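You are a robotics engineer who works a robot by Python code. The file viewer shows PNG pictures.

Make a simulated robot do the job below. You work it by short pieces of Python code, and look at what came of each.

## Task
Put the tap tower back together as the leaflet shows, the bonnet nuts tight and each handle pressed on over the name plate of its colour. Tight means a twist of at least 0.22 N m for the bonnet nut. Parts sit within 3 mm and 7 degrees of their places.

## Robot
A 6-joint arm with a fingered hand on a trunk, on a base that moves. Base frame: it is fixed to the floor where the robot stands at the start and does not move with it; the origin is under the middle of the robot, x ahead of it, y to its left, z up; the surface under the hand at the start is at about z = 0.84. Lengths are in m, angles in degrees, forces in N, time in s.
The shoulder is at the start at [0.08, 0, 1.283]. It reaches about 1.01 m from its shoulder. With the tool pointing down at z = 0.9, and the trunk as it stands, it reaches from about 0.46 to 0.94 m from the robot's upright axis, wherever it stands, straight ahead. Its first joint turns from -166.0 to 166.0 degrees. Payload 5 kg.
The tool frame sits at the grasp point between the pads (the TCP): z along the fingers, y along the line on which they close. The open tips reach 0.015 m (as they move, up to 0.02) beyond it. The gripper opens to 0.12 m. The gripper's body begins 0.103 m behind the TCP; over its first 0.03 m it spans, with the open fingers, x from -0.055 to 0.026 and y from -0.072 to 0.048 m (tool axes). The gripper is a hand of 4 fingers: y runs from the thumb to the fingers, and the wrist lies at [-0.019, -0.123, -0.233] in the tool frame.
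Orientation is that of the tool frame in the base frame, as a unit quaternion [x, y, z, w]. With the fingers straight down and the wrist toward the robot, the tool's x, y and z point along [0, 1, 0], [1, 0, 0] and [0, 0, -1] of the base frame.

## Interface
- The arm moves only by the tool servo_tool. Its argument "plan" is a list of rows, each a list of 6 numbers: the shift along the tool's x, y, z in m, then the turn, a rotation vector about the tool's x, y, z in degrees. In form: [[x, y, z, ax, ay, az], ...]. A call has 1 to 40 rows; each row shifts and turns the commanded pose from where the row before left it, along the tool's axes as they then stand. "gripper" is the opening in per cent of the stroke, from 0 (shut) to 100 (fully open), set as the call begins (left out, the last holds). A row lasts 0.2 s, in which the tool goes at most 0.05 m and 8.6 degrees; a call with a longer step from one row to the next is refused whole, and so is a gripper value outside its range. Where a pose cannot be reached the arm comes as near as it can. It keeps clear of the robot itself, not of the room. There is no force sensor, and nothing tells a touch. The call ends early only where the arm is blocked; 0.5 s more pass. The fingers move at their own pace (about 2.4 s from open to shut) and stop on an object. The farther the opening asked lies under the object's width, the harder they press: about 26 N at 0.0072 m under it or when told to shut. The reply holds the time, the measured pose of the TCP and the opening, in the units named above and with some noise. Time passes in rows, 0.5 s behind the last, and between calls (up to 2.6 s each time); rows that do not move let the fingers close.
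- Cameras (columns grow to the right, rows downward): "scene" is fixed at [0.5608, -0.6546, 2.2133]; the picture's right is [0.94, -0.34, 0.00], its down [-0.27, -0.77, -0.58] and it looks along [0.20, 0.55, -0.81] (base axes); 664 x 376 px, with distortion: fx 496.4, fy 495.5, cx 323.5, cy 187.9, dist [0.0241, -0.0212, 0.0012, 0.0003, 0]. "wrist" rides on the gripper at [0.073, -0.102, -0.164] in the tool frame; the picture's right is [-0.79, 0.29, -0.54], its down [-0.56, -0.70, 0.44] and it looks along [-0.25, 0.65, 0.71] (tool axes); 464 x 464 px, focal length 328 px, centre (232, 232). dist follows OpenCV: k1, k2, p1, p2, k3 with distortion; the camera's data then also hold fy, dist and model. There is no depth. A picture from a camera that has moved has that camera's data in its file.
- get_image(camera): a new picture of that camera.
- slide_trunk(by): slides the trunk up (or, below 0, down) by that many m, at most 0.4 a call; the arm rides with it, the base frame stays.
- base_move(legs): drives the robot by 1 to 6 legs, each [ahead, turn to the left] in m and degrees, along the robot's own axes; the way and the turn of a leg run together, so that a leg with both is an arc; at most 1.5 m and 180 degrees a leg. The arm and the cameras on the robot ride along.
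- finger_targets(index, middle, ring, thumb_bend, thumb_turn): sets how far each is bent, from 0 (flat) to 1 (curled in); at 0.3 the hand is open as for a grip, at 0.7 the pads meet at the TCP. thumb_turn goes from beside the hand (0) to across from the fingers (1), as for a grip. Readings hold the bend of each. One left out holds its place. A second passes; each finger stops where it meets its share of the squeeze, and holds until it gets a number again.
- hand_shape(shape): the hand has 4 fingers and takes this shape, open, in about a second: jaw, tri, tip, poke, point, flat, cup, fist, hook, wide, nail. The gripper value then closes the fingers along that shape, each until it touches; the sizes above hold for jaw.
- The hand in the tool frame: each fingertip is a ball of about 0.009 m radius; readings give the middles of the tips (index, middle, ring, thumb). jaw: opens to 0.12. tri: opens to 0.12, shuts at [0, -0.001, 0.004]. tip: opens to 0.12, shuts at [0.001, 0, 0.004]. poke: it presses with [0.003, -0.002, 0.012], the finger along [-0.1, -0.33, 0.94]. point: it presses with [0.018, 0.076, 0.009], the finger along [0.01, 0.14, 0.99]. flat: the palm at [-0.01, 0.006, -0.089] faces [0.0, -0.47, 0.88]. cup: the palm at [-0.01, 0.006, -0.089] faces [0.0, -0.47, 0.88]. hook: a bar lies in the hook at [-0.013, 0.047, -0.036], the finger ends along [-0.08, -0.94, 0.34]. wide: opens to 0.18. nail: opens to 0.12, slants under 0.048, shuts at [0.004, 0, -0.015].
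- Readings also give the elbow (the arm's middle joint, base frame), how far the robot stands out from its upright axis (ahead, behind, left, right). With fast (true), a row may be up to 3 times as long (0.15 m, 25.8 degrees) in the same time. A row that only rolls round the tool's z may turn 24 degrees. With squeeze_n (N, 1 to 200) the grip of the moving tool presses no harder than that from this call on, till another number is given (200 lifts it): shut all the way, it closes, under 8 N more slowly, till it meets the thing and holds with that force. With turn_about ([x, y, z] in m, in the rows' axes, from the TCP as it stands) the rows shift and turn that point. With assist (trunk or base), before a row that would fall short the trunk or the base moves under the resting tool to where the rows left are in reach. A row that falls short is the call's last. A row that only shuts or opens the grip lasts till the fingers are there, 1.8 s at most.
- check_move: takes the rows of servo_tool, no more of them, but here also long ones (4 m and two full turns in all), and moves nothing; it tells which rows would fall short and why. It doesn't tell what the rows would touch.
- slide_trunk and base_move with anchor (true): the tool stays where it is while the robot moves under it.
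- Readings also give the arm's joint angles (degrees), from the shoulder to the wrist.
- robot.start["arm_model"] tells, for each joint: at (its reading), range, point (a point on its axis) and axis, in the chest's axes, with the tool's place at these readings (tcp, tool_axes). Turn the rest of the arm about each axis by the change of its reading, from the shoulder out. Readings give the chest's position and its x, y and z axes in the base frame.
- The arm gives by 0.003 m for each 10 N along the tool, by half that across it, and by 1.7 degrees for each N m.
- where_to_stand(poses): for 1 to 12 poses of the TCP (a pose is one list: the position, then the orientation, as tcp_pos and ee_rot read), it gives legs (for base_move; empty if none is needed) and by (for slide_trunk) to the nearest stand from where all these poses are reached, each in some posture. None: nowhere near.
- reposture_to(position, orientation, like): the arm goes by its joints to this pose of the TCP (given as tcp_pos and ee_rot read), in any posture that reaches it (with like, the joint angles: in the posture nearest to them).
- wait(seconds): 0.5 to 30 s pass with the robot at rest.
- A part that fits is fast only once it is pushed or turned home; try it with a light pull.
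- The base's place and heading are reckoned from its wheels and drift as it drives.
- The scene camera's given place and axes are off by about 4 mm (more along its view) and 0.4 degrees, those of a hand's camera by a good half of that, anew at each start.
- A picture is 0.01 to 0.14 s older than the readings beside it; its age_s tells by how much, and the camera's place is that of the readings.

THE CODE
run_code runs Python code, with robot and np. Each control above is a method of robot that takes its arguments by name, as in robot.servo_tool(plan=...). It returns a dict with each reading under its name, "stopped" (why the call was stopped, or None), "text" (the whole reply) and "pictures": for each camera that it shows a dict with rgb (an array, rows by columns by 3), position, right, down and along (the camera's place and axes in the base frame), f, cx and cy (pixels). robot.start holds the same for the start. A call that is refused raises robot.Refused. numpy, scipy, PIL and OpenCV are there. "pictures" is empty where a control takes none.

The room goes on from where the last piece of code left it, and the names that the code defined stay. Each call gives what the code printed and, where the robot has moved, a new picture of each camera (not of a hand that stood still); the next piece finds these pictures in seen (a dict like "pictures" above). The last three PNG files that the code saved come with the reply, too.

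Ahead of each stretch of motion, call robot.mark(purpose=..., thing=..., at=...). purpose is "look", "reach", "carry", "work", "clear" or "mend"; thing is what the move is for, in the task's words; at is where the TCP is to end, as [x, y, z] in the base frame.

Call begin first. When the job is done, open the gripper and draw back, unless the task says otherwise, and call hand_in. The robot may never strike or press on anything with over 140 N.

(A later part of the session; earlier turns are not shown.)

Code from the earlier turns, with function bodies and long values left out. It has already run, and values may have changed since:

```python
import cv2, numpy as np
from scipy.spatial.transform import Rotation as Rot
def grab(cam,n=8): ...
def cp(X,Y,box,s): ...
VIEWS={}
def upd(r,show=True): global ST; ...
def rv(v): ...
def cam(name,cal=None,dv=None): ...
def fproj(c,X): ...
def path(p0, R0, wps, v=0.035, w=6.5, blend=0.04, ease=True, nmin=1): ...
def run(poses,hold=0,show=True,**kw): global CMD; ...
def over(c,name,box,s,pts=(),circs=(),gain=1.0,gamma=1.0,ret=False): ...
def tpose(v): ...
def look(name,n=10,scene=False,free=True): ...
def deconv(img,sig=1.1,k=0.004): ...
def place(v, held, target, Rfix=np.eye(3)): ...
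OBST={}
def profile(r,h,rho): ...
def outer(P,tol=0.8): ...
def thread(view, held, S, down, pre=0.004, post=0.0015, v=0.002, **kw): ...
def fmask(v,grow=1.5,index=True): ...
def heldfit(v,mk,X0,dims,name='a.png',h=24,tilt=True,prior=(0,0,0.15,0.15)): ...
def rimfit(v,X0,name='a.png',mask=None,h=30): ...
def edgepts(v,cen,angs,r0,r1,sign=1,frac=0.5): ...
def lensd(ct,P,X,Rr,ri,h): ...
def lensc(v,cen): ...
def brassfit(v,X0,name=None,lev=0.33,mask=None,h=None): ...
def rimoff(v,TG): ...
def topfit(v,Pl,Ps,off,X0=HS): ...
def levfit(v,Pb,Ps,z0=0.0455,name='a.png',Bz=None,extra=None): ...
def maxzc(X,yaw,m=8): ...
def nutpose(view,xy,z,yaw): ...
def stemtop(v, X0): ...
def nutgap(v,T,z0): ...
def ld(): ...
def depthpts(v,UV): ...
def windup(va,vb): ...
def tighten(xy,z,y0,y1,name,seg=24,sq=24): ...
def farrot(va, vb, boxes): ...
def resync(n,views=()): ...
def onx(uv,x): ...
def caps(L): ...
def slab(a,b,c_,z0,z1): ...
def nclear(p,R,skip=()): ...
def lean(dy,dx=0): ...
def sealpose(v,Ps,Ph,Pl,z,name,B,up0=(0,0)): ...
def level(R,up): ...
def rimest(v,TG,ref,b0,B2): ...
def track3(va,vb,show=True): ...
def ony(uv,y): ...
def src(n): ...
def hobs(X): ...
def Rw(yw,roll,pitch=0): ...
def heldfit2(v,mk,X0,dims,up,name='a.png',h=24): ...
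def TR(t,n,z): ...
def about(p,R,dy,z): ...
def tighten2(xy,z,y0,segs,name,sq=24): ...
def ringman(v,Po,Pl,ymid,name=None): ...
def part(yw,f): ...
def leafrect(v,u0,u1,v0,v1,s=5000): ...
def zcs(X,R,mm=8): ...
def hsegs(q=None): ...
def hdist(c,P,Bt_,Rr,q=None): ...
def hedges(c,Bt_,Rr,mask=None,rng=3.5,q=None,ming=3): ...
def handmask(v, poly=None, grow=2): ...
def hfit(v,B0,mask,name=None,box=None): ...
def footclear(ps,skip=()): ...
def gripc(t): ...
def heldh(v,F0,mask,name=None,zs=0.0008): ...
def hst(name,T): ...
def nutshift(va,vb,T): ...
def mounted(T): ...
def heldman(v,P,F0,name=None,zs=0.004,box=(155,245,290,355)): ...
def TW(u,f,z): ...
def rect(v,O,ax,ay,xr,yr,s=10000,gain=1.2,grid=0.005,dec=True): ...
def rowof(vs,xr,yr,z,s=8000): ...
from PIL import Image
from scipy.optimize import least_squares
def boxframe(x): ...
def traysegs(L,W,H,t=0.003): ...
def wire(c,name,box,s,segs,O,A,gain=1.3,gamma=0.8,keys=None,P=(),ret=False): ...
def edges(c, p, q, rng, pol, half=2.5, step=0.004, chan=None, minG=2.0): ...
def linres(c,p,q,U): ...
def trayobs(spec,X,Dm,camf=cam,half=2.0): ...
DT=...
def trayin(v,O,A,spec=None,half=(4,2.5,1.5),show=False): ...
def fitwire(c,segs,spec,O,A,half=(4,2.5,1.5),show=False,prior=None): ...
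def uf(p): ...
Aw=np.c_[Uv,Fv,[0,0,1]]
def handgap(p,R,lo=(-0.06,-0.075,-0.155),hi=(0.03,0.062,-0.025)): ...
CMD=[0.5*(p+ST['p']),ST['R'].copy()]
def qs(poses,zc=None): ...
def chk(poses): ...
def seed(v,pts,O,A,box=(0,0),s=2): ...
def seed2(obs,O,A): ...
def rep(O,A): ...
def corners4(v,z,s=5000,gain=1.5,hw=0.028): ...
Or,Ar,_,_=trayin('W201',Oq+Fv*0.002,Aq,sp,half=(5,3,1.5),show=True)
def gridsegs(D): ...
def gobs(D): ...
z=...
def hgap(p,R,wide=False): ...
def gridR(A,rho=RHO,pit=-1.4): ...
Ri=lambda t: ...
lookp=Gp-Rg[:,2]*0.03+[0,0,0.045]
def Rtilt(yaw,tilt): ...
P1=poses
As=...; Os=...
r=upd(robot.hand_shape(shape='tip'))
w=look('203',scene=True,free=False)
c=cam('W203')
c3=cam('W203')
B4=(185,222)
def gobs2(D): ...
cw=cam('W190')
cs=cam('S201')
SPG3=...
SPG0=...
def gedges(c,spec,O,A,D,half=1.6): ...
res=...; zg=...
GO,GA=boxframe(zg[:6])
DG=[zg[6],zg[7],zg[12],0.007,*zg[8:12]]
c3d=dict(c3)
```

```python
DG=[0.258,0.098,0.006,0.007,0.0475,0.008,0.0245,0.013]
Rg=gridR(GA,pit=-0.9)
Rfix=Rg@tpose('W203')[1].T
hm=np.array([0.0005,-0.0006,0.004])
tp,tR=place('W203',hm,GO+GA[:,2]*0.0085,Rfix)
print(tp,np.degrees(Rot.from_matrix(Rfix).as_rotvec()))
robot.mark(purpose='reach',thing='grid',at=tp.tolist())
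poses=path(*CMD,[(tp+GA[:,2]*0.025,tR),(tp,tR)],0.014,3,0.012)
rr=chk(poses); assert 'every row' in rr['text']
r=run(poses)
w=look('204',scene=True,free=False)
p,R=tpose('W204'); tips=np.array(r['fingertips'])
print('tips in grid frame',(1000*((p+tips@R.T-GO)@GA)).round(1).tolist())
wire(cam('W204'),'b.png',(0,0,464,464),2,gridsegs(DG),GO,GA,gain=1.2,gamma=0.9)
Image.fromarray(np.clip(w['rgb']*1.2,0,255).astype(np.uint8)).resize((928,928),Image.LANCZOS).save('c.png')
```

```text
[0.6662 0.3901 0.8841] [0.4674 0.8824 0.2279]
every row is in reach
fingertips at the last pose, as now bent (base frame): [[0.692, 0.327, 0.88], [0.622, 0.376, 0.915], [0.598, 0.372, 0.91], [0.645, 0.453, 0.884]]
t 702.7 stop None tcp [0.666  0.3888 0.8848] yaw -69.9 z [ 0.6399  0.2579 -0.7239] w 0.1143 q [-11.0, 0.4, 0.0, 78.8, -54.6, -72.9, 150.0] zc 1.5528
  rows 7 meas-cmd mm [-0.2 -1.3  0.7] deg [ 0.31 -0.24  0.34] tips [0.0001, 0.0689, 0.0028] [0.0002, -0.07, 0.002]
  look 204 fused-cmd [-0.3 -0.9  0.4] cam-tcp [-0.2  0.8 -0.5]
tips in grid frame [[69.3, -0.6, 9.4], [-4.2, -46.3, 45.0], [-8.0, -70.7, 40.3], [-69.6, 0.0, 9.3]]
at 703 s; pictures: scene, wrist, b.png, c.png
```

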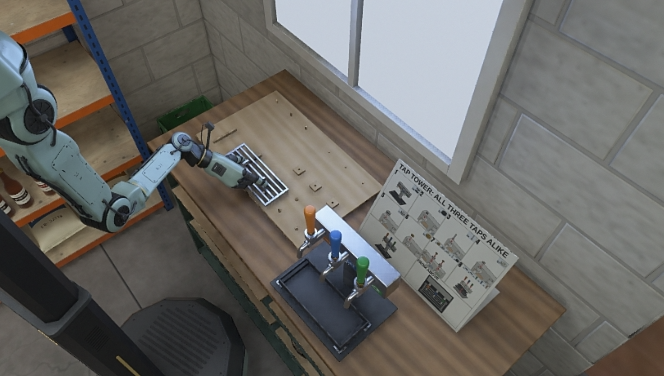

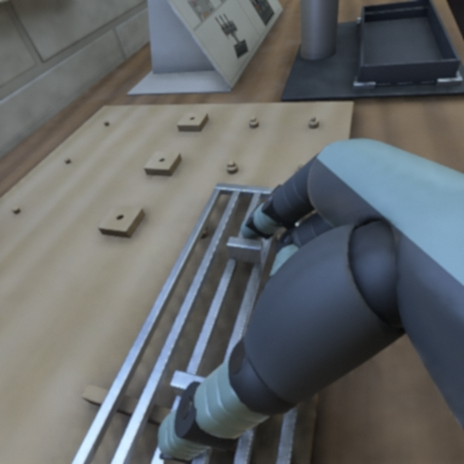

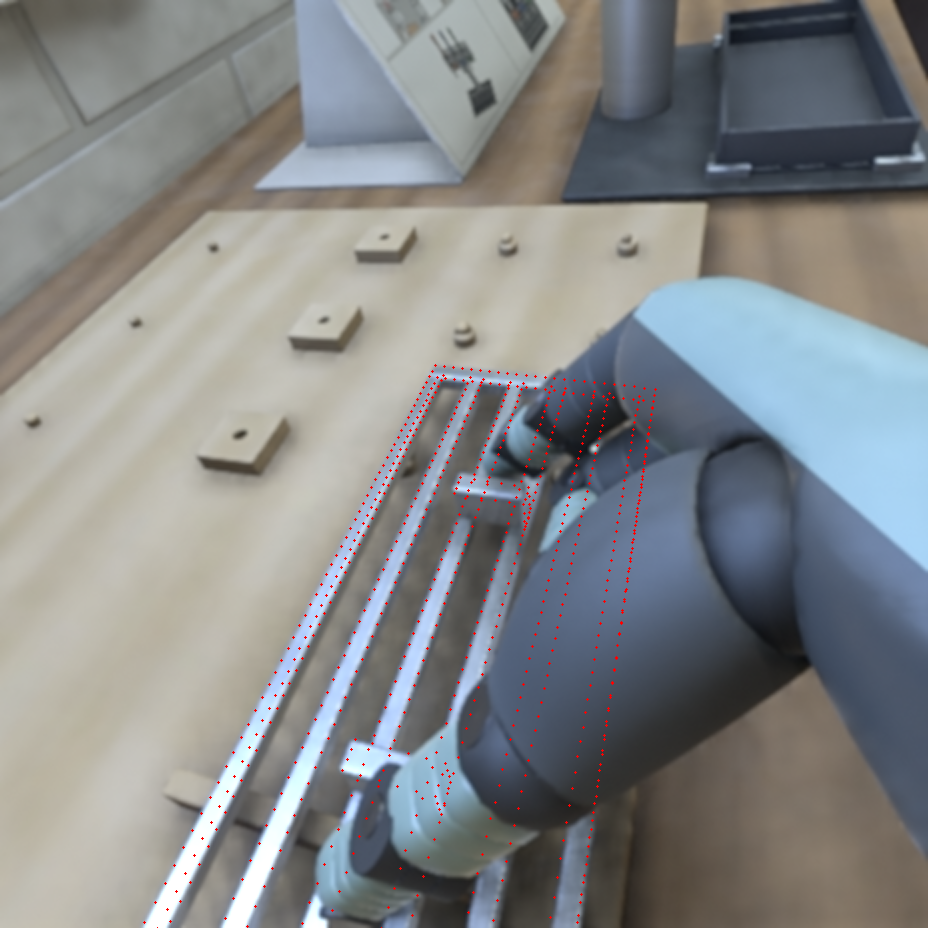

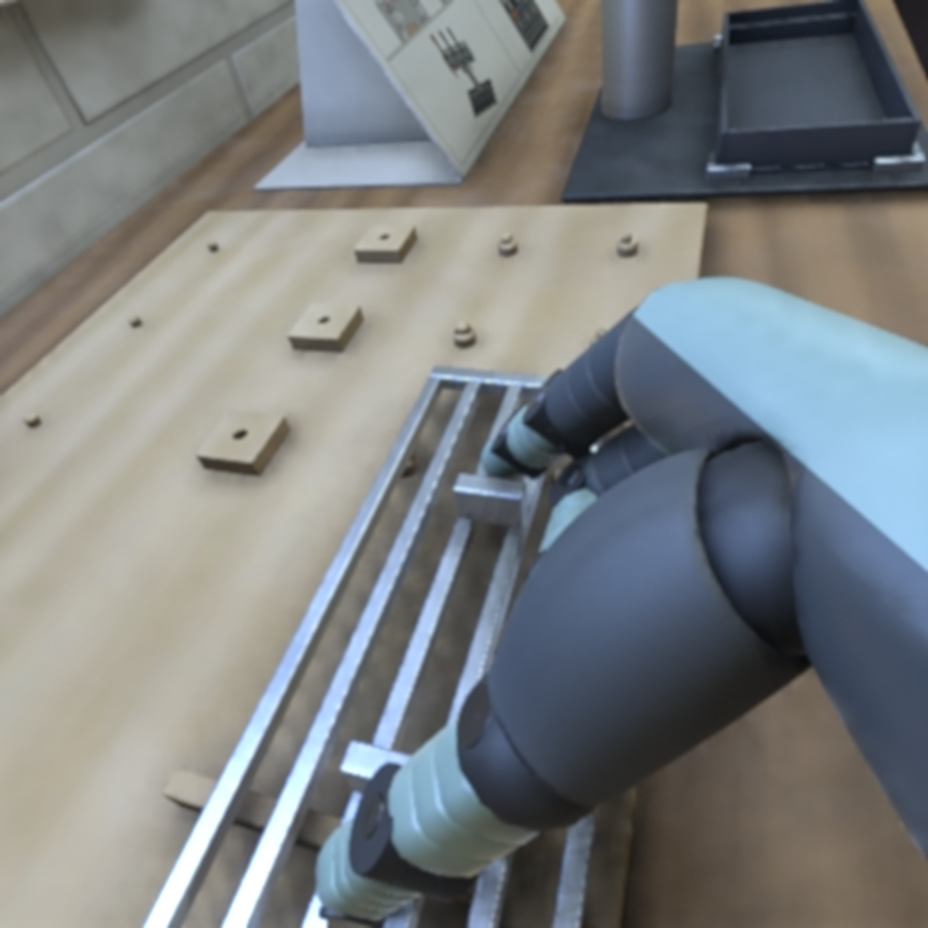

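```python
SPG={'f5':[(0.28,0.95)],'f4':[(0.27,0.95)],'b4':[(0.27,0.95)],'b3':[(0.42,0.62)],'f3':[(0.42,0.62)],'b2':[(0.46,0.62)],'b0':[(0.24,0.3)],'topF':[(0.25,0.31)],'topB':[(0.22,0.5)],'b1':[(0.215,0.25)],'f1':[(0.215,0.25)]}
def gridfit(v,O,A,spec=SPG,half=(3,1.6),show=False,name='a.png',extra=True,prior=np.r_[[0.01]*3,[0.1]*3]):
    c=cam(v); S=gridsegs(DG); a,b=DG[0]/2,DG[1]/2; d,tt,tl,th=DG[4:8]
    S['endin']=(np.array([a-0.008,0.0,0]),np.array([a-0.008,b,0]))
    for h in half:
        EB=[(k,U) for _,k,U in gedges(c,{k:(r_,0) for k,r_ in spec.items()},O,A,DG,half=h)]
        if extra:
            for k,rng,sd in[('tr0',[(0.15,0.9)],1),('tr1',[(0.82,0.95)],-1),('tl1',[(0.88,0.96),(0.3,0.5)],-1),('endin',[(0.33,0.45),(0.7,0.82)],1),('trb',[(0.3,0.7)],0),('tlb',[(0.3,0.7)],0)]:
                p,q=[O+A@e for e in S[k]]; off=A[:,0]*sd if sd else -A[:,1]
                u0,u1,u2=fproj(c,np.array([0.5*(p+q),0.5*(p+q)+0.01*(q-p),0.5*(p+q)+0.001*off])); dd=u1-u0; pl=np.sign(np.array([dd[1],-dd[0]])@(u2-u0))
                EB.append((k,edges(c,p,q,rng,pl,half=h,step=0.002,chan=(-0.3,0,1.0))))
        def res(z,show=False):
            On=O+z[:3]; An=rv(z[3:])@A; out=[]
            for k,U in EB:
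                e=linres(c,On+An@S[k][0],On+An@S[k][1],U); out.append(e/0.35/np.sqrt(max(1,len(e)/4)))
                if show and len(e): print('  ',k,len(e),e.mean().round(2),e.std().round(2))
            return np.concatenate(out+[z/prior])
        z=least_squares(res,np.zeros(6),loss='soft_l1',x_scale=np.r_[[1e-3]*3,[0.01]*3]).x
        if show and h==half[-1]: res(z,True)
        O=O+z[:3]; A=rv(z[3:])@A
    p,R=tpose(v)
    if name: wire(c,name,(40,130,340,464),3,gridsegs(DG),O,A,gain=1.1,gamma=0.9,P=np.vstack([U for k,U in EB]),keys=['topB','topR','topF','tr0','tr1','tl0','tl1'])
    print(v,'grid',uf(O),'yaw %.2f'%np.degrees(np.arctan2(A[1,1],A[0,1])),'right up %.2f back up %.2f'%tuple(np.degrees(np.arcsin(A[2,:2]))),'tips',(1000*((p+np.array(VIEWS[v]['st']['fingertips'])[[0,3]]@R.T-O)@A)).round(1).tolist())
    return O,A,R.T@(O-p),R.T@A
G4,A4,gO4,gA4=gridfit('W204',GO,GA,show=True,name='b.png')
r=run([],hold=1,gripper=0,squeeze_n=20)
print(r['fingertips'])
w=look('205',free=False)
G5,A5,gO5,gA5=gridfit('W205',G4,A4,show=True)
Image.fromarray(np.clip(w['rgb']*1.2,0,255).astype(np.uint8)).resize((928,928),Image.LANCZOS).save('c.png')
```

```text
f5 27 -0.29 0.08
   f4 27 -0.13 0.09
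   b4 27 0.08 0.18
   b3 8 0.28 0.09
   f3 8 0.08 0.06
   b2 6 0.48 0.03
   b0 2 -0.41 0.07
   topF 1 -1.31 0.0
   topB 12 0.01 0.13
   b1 2 0.03 0.01
   f1 1 -0.39 0.0
   tr0 9 0.19 0.14
   tr1 2 1.09 0.05
   tl1 4 -0.13 0.46
   endin 4 -0.49 0.26
   trb 2 -0.13 0.05
   tlb 2 -0.03 0.09
W204 grid [-0.503   0.0822  0.8775] yaw 20.77 right up -2.69 back up 0.91 tips [[71.0, -0.4, 6.2], [-67.9, 1.0, 4.8]]
t 703.8 stop None tcp [0.6658 0.3892 0.8853] yaw -69.9 z [ 0.6395  0.2597 -0.7236] w 0.1064 q [-11.0, 0.3, 0.0, 79.1, -54.5, -72.9, 149.7] zc 1.5528
  rows 1 meas-cmd mm [-0.4 -0.9  1.2] deg [ 0.42 -0.23  0.38] tips [-0.0006, 0.0567, 0.0058] [-0.0003, -0.06, 0.0048]
[[-0.0006, 0.0567, 0.0058], [-0.0118, -0.004, -0.0619], [-0.0339, -0.0076, -0.0714], [-0.0003, -0.06, 0.0048]]
  look 205 fused-cmd [-0.6 -1.   1.1] cam-tcp [-0.4 -0.3 -0.1]
   f5 27 -0.31 0.13
   f4 27 -0.09 0.08
   b4 27 0.07 0.18
   b3 8 0.24 0.06
   f3 8 0.06 0.07
   b2 6 0.41 0.11
   b0 2 -0.54 0.09
   topB 12 0.03 0.12
   b1 1 -0.13 0.0
   f1 1 -0.54 0.0
   tr0 9 0.15 0.14
   tr1 2 0.94 0.15
   tl1 2 -0.22 0.04
   endin 4 -0.42 0.25
   trb 2 -0.09 0.0
   tlb 2 -0.01 0.0
W205 grid [-0.5035  0.0824  0.8779] yaw 20.43 right up -2.95 back up 1.13 tips [[59.3, 1.3, 3.9], [-57.4, 1.5, 2.8]]
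at 704 s; pictures: scene, wrist, b.png, a.png, c.png
```

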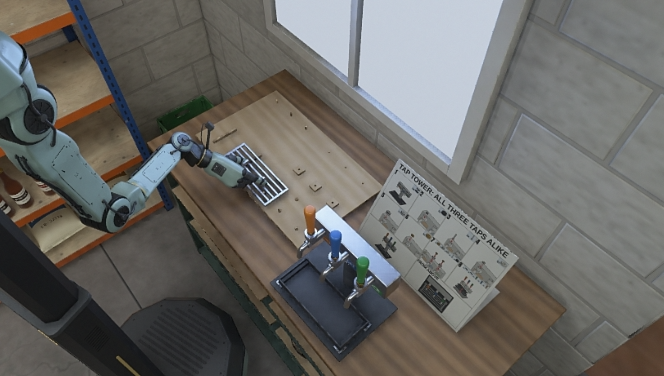

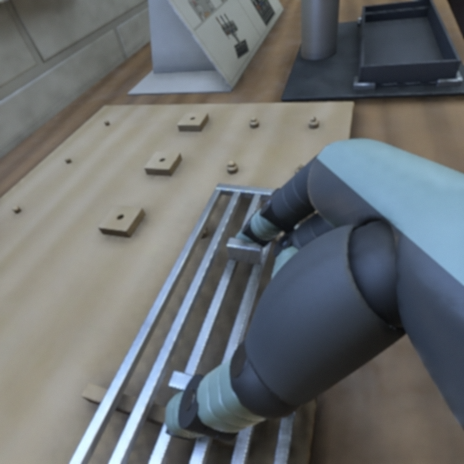

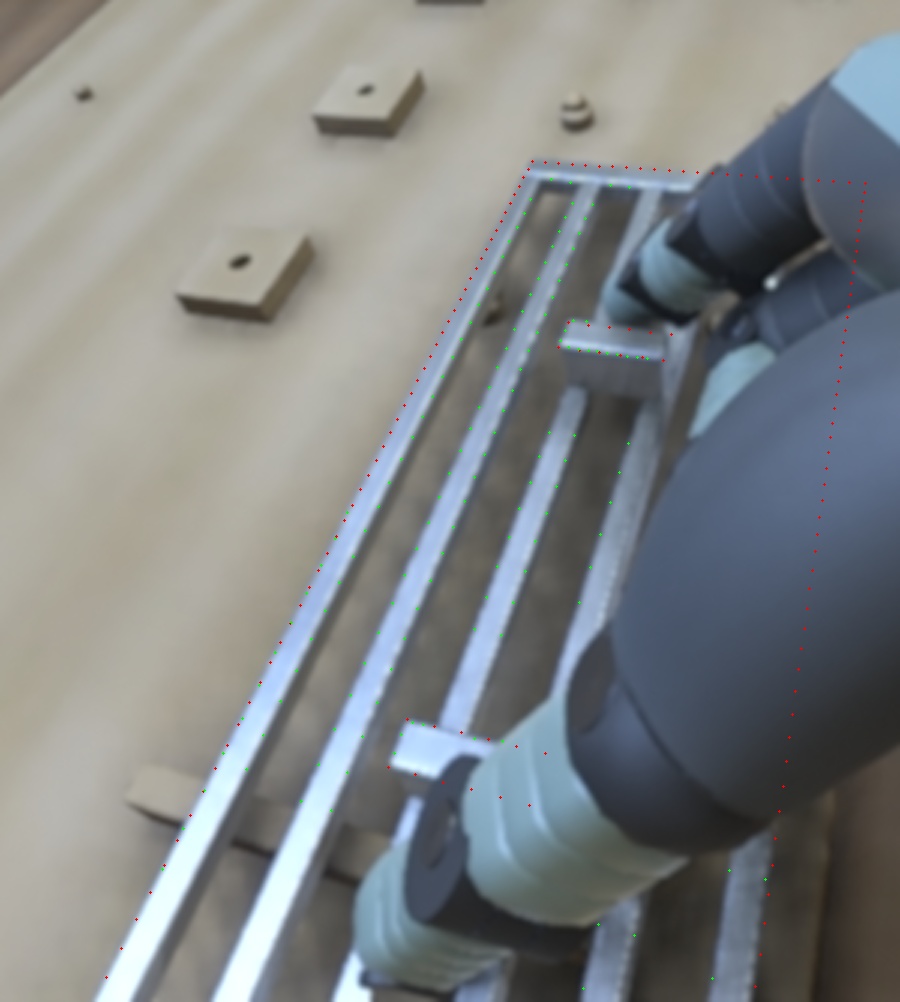

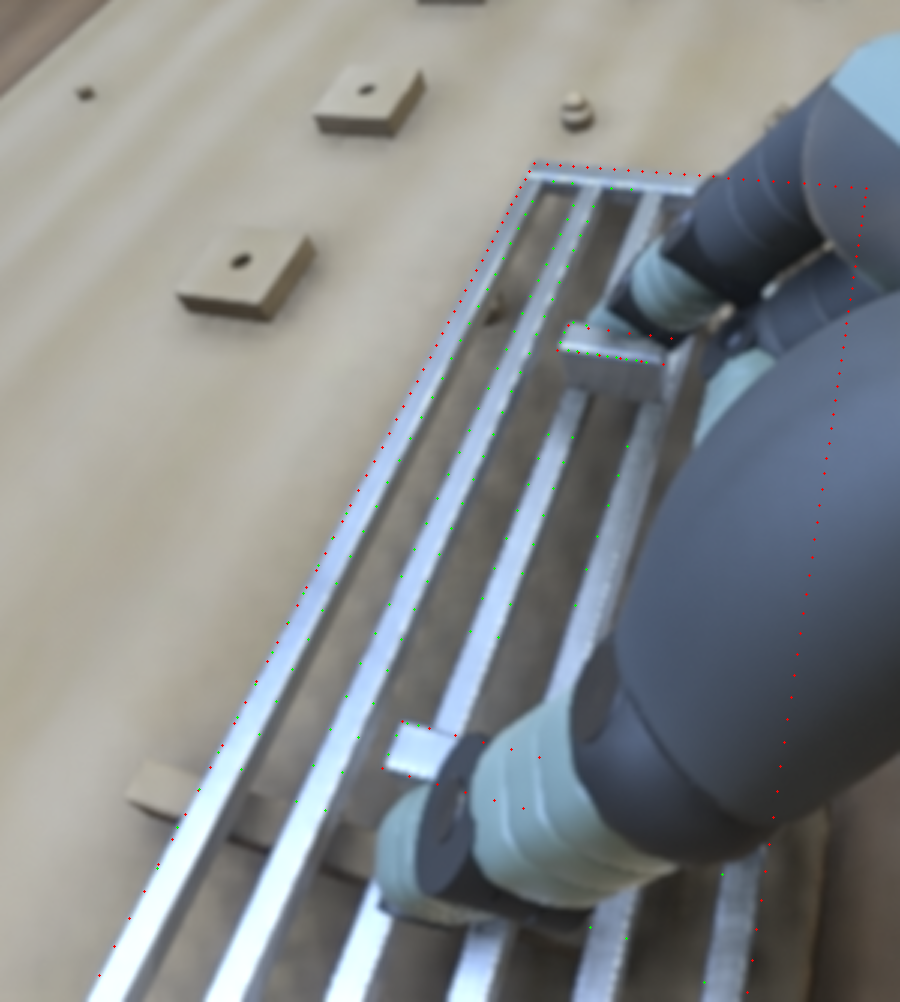

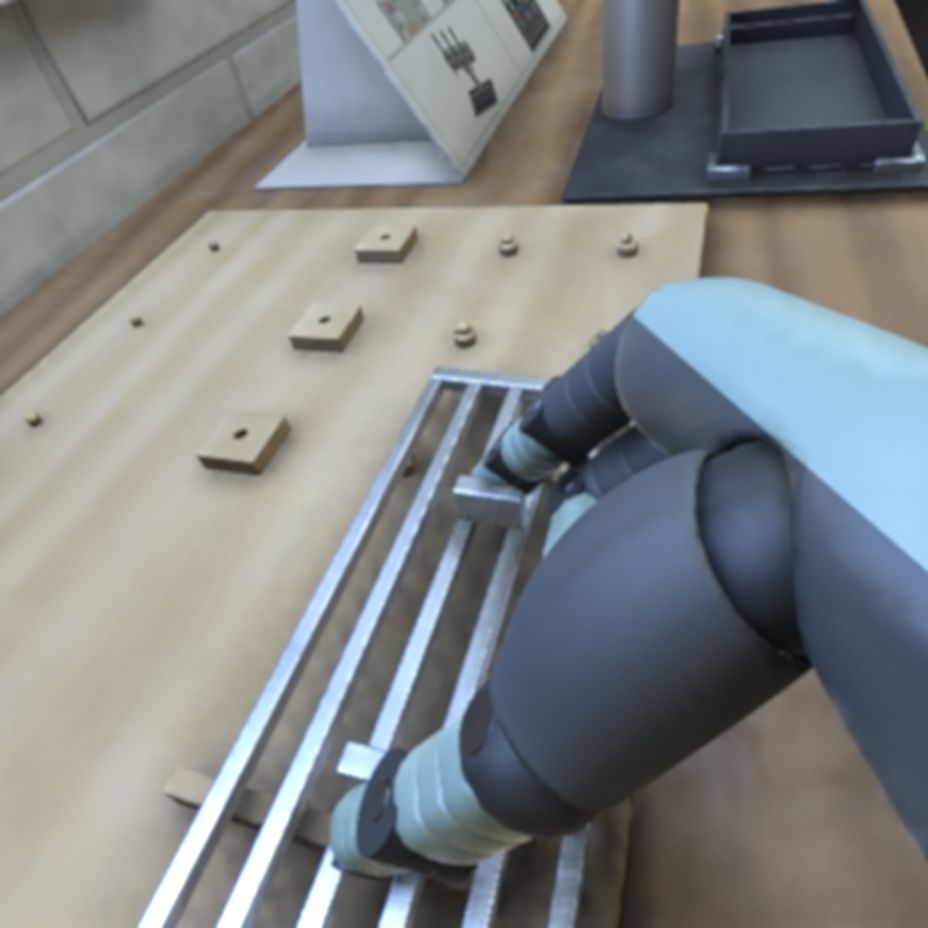

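```python
p4,R4=tpose('W204'); kO,kA=R4.T@(GO-p4),R4.T@GA     # in-hand pose at 204 from the multi-view fit
def truein(gO,gA): return kO+(gO-gO4), (gA@gA4.T)@kA
hO_,hA_=truein(gO5,gA5)
p,R=tpose('W205'); Rfix=Aw@(R@hA_).T; print(np.degrees(Rot.from_matrix(Rfix).as_rotvec()))
tR=Rfix@CMD[1]
hovc=TW(-0.001,-0.0468,0.8507+0.025+0.02)
robot.mark(purpose='carry',thing='grid',at=(hovc+[0,0,-0.008]).tolist())
poses=path(*CMD,[(CMD[0]+[0,0,0.02],CMD[1]),(CMD[0]+[0,0,0.048],tR)],0.009,1.5,0.005)
r=run(poses,hold=1)
print(r['fingertips'])
w=look('206',scene=True,free=False)
p,R=tpose('W206')
G6,A6,gO6,gA6=gridfit('W206',p+R@gO5,R@gA5,half=(5,3,1.6),show=True)
print('in-hand change',(1000*(gO6-gO5)).round(1),np.degrees(Rot.from_matrix(gA6@gA5.T).as_rotvec()).round(2))
hO_,hA_=truein(gO6,gA6); Gt,At=p+R@hO_,R@hA_; print('true',uf(Gt),np.degrees(np.arcsin(At[2,:2])),np.degrees(np.arctan2(At[1,1],At[0,1])))
wire(cam('S206'),'b.png',(205,125,300,210),10,gridsegs(DG),Gt,At,gain=1.0,gamma=1.0,keys=['topB','topR','topF','topL'])
```

```text
[-3.5652  2.6538  1.3006]
t 706.0 stop None tcp [0.6658 0.3889 0.9322] yaw -69.0 z [ 0.5999  0.2214 -0.7689] w 0.1078 q [-10.8, -0.1, 0.0, 88.7, -52.2, -80.2, 137.7] zc 1.5528
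  rows 9 meas-cmd mm [-0.4 -1.2  0.1] deg [ 0.29 -0.11 -0.  ] tips [-0.0001, 0.0584, 0.0056] [-0.0004, -0.0586, 0.0037]
[[-0.0001, 0.0584, 0.0056], [-0.0118, -0.0025, -0.069], [-0.0339, -0.0051, -0.0769], [-0.0004, -0.0586, 0.0037]]
  look 206 fused-cmd [-0.2 -1.3 -0.4] cam-tcp [ 0.4 -0.2 -0.9]
   f5 27 -0.48 0.15
   f4 27 -0.29 0.11
   b4 27 0.32 0.3
   b3 8 0.4 0.11
   f3 8 -0.26 0.08
   b2 6 0.59 0.29
   b0 2 -0.49 0.25
   topB 12 0.16 0.08
   b1 2 -0.12 0.17
   tr0 9 0.23 0.11
   tr1 2 0.0 0.2
   tl1 3 -0.01 0.9
   endin 4 -0.24 0.22
   trb 2 0.15 0.15
   tlb 2 -0.06 0.14
W206 grid [-0.5018  0.0819  0.9237] yaw 21.30 right up -0.46 back up -2.54 tips [[60.0, 1.7, 4.8], [-57.0, 0.8, 4.0]]
in-hand change [-0.4  1.   0.2] [ 0.02  0.19 -0.03]
true [-0.5001  0.0828  0.9198] [0.1145 0.0958] 21.008350779070142
at 706 s; pictures: scene, wrist, a.png, b.png
```

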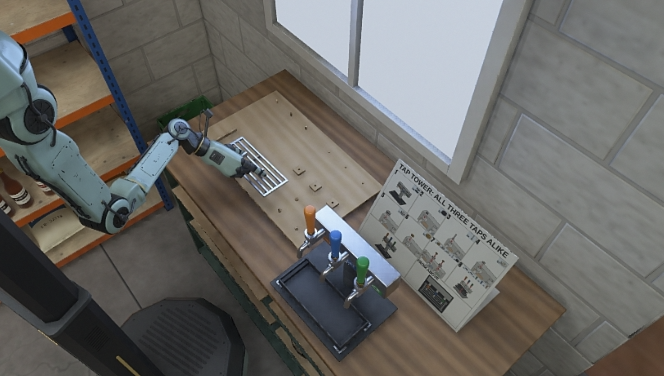

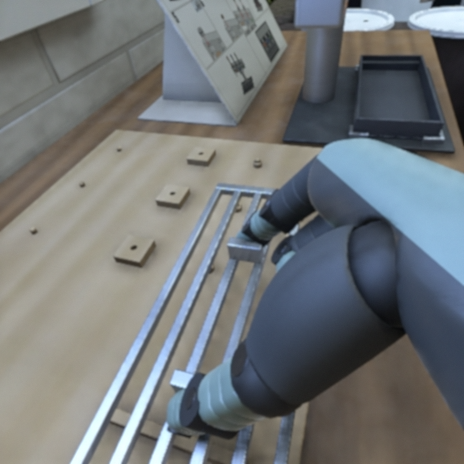

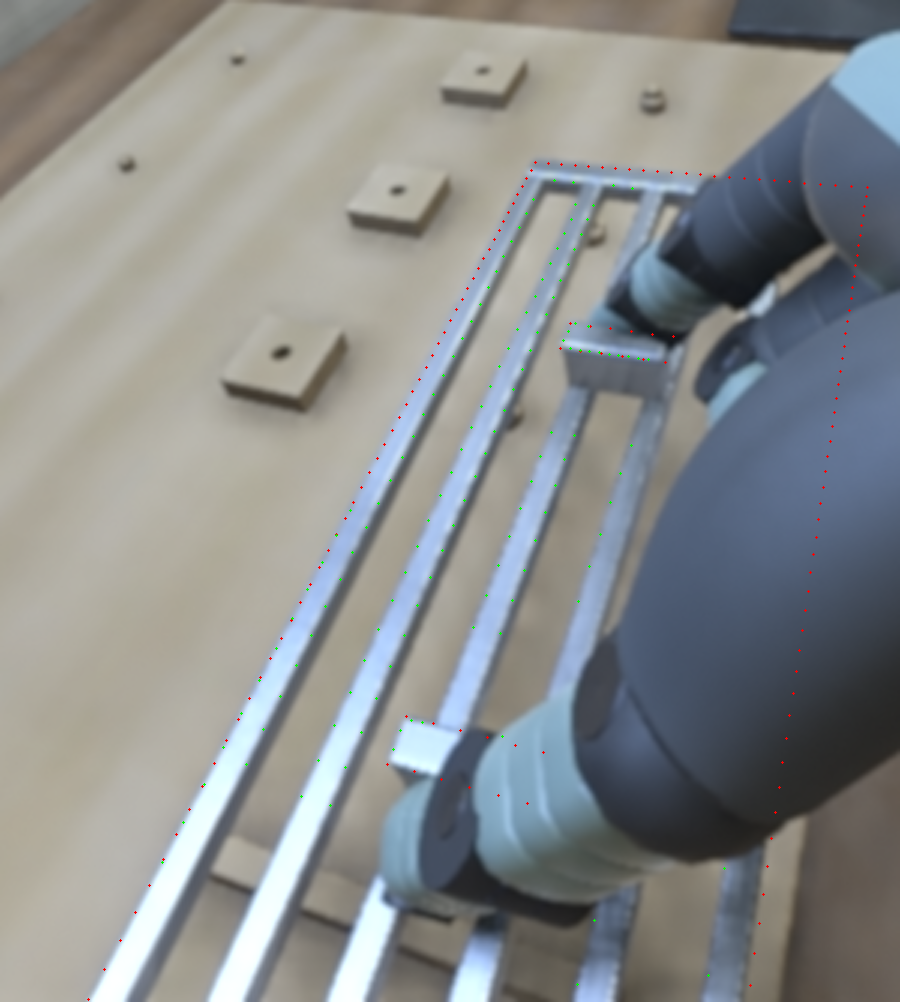

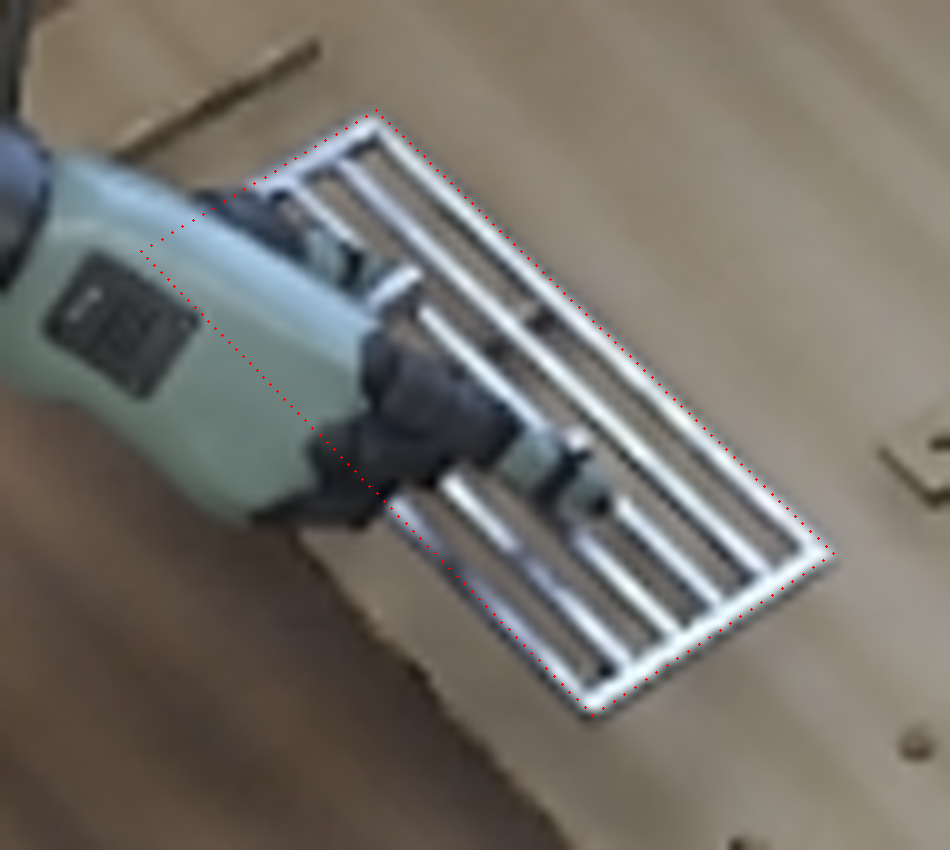

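```python
Rfix=Aw@At.T; Rfix=rv([0,0,np.radians(0.05)])@Rfix
W=[place('W206',hO_,TW(*x),Rfix) for x in[(-0.33,0.062,0.922),(-0.20,-0.042,0.913),(-0.11,-0.064,0.904),(-0.001,-0.0468,0.893)]]
poses=path(*CMD,W,0.024,6.5,0.045)
gg=np.array([[a,b,c] for a in np.linspace(-0.129,0.129,20) for b in np.linspace(-0.049,0.049,8) for c in(-0.007,0.0)]); GP=hO_+gg@hA_.T
for p,R in poses[::2]+poses[-1:]:
    P=p+GP@R.T; print(uf(p),{k:float(OBST[k](P).min().round(3)) for k in('head','post','leaf')},P[:,2].min().round(4),hgap(p,R,True))
rr=chk(poses); assert 'every row' in rr['text']
r=run(poses,hold=1)
print(r['fingertips'])
w=look('207',scene=True,free=False)
p,R=tpose('W207')
G7,A7,gO7,gA7=gridfit('W207',p+R@gO6,R@gA6,half=(5,3,1.6),show=True)
print('in-hand change',(1000*(gO7-gO6)).round(1),np.degrees(Rot.from_matrix(gA7@gA6.T).as_rotvec()).round(2))
hO_,hA_=truein(gO7,gA7); Gt,At=p+R@hO_,R@hA_; print('true',uf(Gt),np.degrees(np.arcsin(At[2,:2])),np.degrees(np.arctan2(At[1,1],At[0,1])))
wire(cam('S207'),'b.png',(270,245,380,360),8,gridsegs(DG),Gt,At,gain=1.3,gamma=0.9,keys=['topB','topR','topF','topL'])
wire(cam('W207'),'c.png',(0,0,464,464),2,traysegs(*DT),Or,Ar,gain=1.4,gamma=0.8,keys=['topB','topR','inB','inR','inF','topF'])
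```

```text
[-0.4936  0.0803  0.9322] {'head': 0.227, 'post': 0.336, 'leaf': 0.27} 0.9124 ('fing', 0.266)
[-0.4546  0.0755  0.9327] {'head': 0.19, 'post': 0.297, 'leaf': 0.235} 0.9129 ('fing', 0.227)
[-0.4078  0.0698  0.9333] {'head': 0.148, 'post': 0.251, 'leaf': 0.195} 0.9136 ('fing', 0.18)
[-0.3613  0.0635  0.9339] {'head': 0.109, 'post': 0.204, 'leaf': 0.16} 0.9142 ('fing', 0.133)
[-0.3188  0.0476  0.9331] {'head': 0.083, 'post': 0.162, 'leaf': 0.141} 0.9134 ('fing', 0.093)
[-0.2811  0.0204  0.9308] {'head': 0.076, 'post': 0.124, 'leaf': 0.145} 0.9112 ('fing', 0.068)
[-0.2444 -0.009   0.9283] {'head': 0.078, 'post': 0.091, 'leaf': 0.164} 0.9086 ('fing', 0.065)
[-0.2063 -0.0358  0.9255] {'head': 0.087, 'post': 0.068, 'leaf': 0.186} 0.9058 ('fing', 0.029)
[-0.1635 -0.0527  0.9215] {'head': 0.099, 'post': 0.054, 'leaf': 0.2} 0.9019 ('fing', 0.02)
[-0.1178 -0.061   0.917 ] {'head': 0.107, 'post': 0.055, 'leaf': 0.206} 0.8973 ('fing', 0.03)
[-0.0717 -0.0593  0.9123] {'head': 0.11, 'post': 0.053, 'leaf': 0.201} 0.8927 ('fing', 0.031)
[-0.0254 -0.052   0.9077] {'head': 0.11, 'post': 0.046, 'leaf': 0.192} 0.888 ('body', 0.025)
[-0.0022 -0.0483  0.9053] {'head': 0.111, 'post': 0.042, 'leaf': 0.187} 0.8857 ('body', 0.022)
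[-0.0022 -0.0483  0.9053] {'head': 0.111, 'post': 0.042, 'leaf': 0.187} 0.8857 ('body', 0.022)
every row is in reach
fingertips at the last pose, as now bent (base frame): [[0.755, -0.177, 0.9], [0.679, -0.141, 0.95], [0.658, -0.146, 0.942], [0.71, -0.068, 0.9]]
t 711.4 stop None tcp [ 0.7292 -0.1219  0.9045] yaw -68.1 z [ 0.5972  0.2283 -0.7689] w 0.1068 q [75.4, 1.0, 0.0, 82.6, 12.4, -31.8, 37.8] zc 1.553
  rows 26 meas-cmd mm [ 1.5  0.  -0.8] deg [ 0.03 -0.31  0.45] tips [0.0, 0.056, 0.007] [-0.0006, -0.0617, 0.0037]
[[0.0, 0.056, 0.007], [-0.0118, -0.0025, -0.069], [-0.0339, -0.0051, -0.0769], [-0.0006, -0.0617, 0.0037]]
  look 207 fused-cmd [ 1.4 -0.1 -1.5] cam-tcp [-0.1 -0.2 -1.3]
   f5 18 -0.51 0.72
   f4 2 -1.21 0.01
   b4 2 1.27 0.01
   b0 1 0.18 0.0
   topF 2 -0.13 0.32
   topB 10 0.42 0.64
   b1 1 0.62 0.0
   f1 2 -0.33 0.17
   tr0 5 0.47 0.64
   tl1 2 -0.21 0.31
   endin 4 -0.14 0.32
   tlb 1 0.19 0.0
W207 grid [-0.0013 -0.0453  0.8934] yaw 23.76 right up -2.37 back up -0.61 tips [[55.5, 1.0, 8.2], [-62.2, 2.1, 3.8]]
in-hand change [-1.3  1.8  2.1] [2.59 1.89 0.29]
true [ 0.0004 -0.0444  0.8895] [-1.802   2.0075] 23.3820555872815
at 711 s; pictures: scene, wrist, a.png, b.png, c.png
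```

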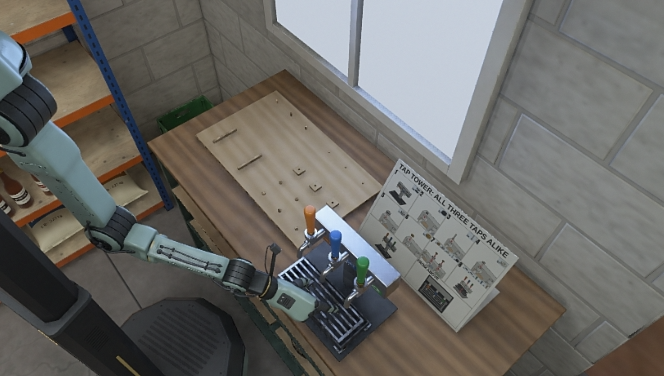

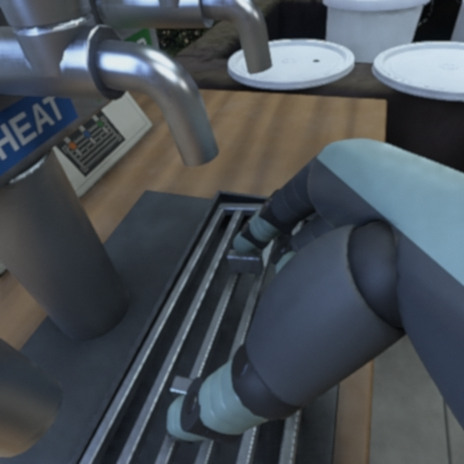

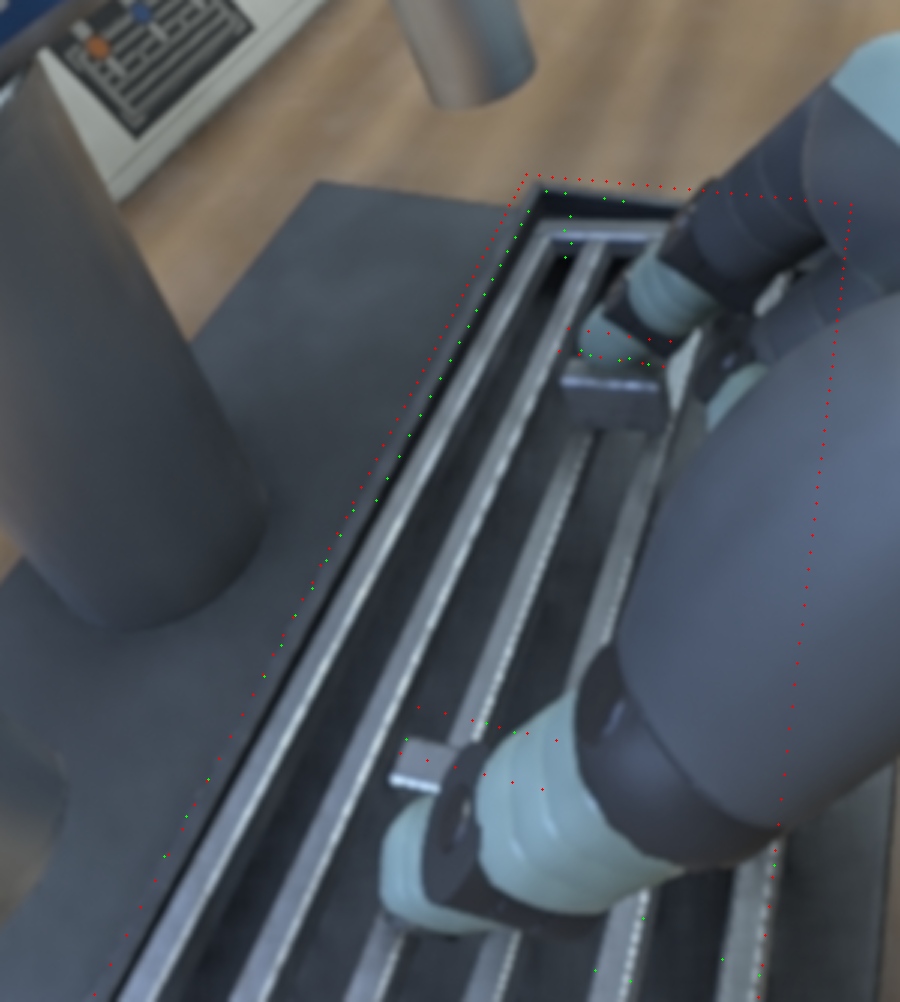

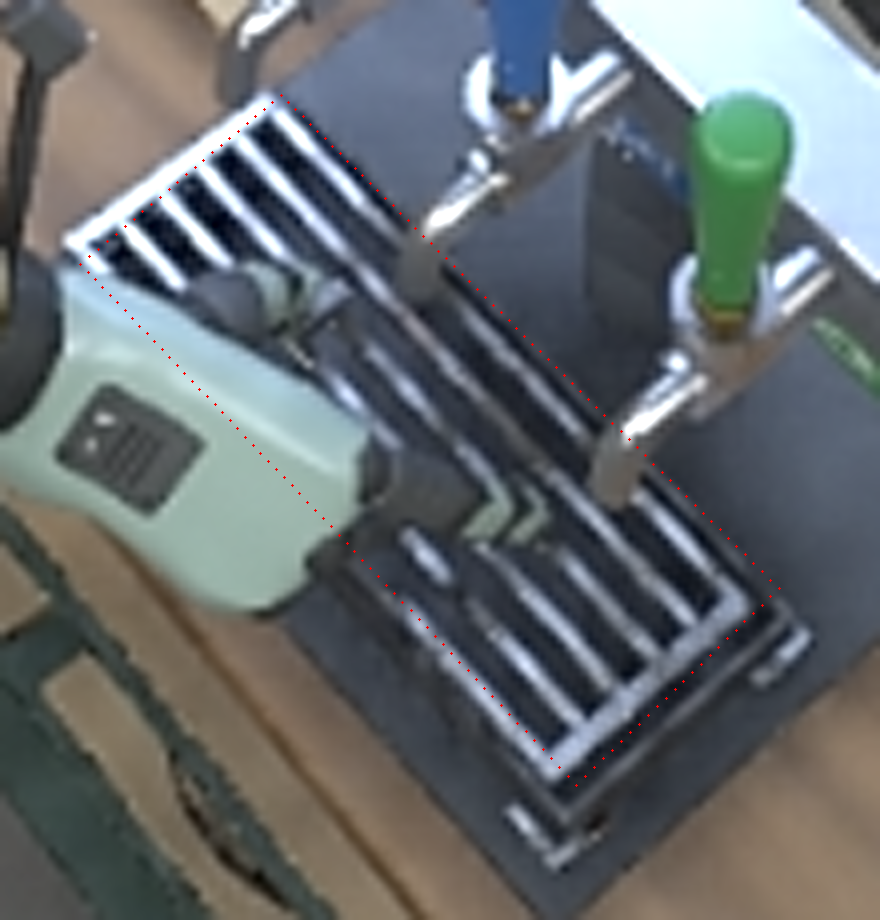

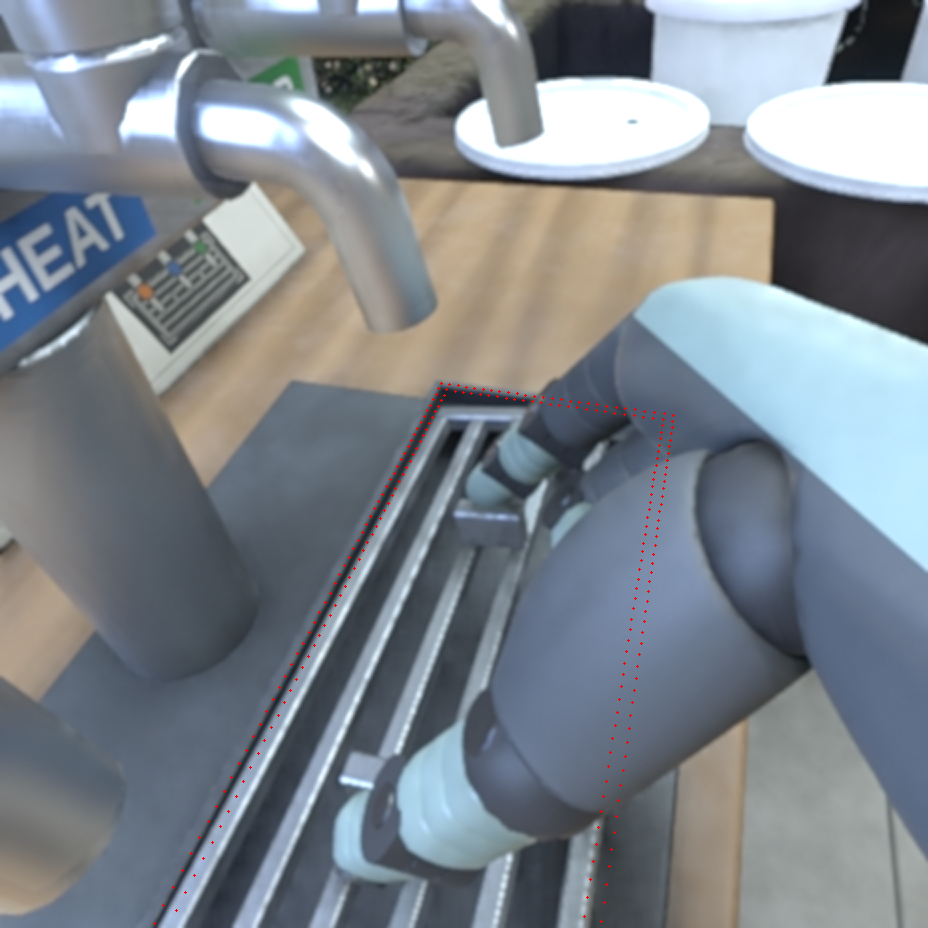

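```python
s=grab('scene',16); s['st']=ST; VIEWS['S207']=s
cw=cam('W207'); cd=dict(cw); cd['rgb']=deconv(cw['rgb'].astype(np.float32))
over(cd,'a.png',(200,180,300,285),9,gain=1.6,gamma=0.85)
over(cd,'b.png',(70,355,320,464),4,gain=1.6,gamma=0.85)
over(cam('S207'),'c.png',(270,245,380,360),8,gain=1.2,gamma=0.9)
```

```text
at 711 s; pictures: a.png, b.png, c.png
```

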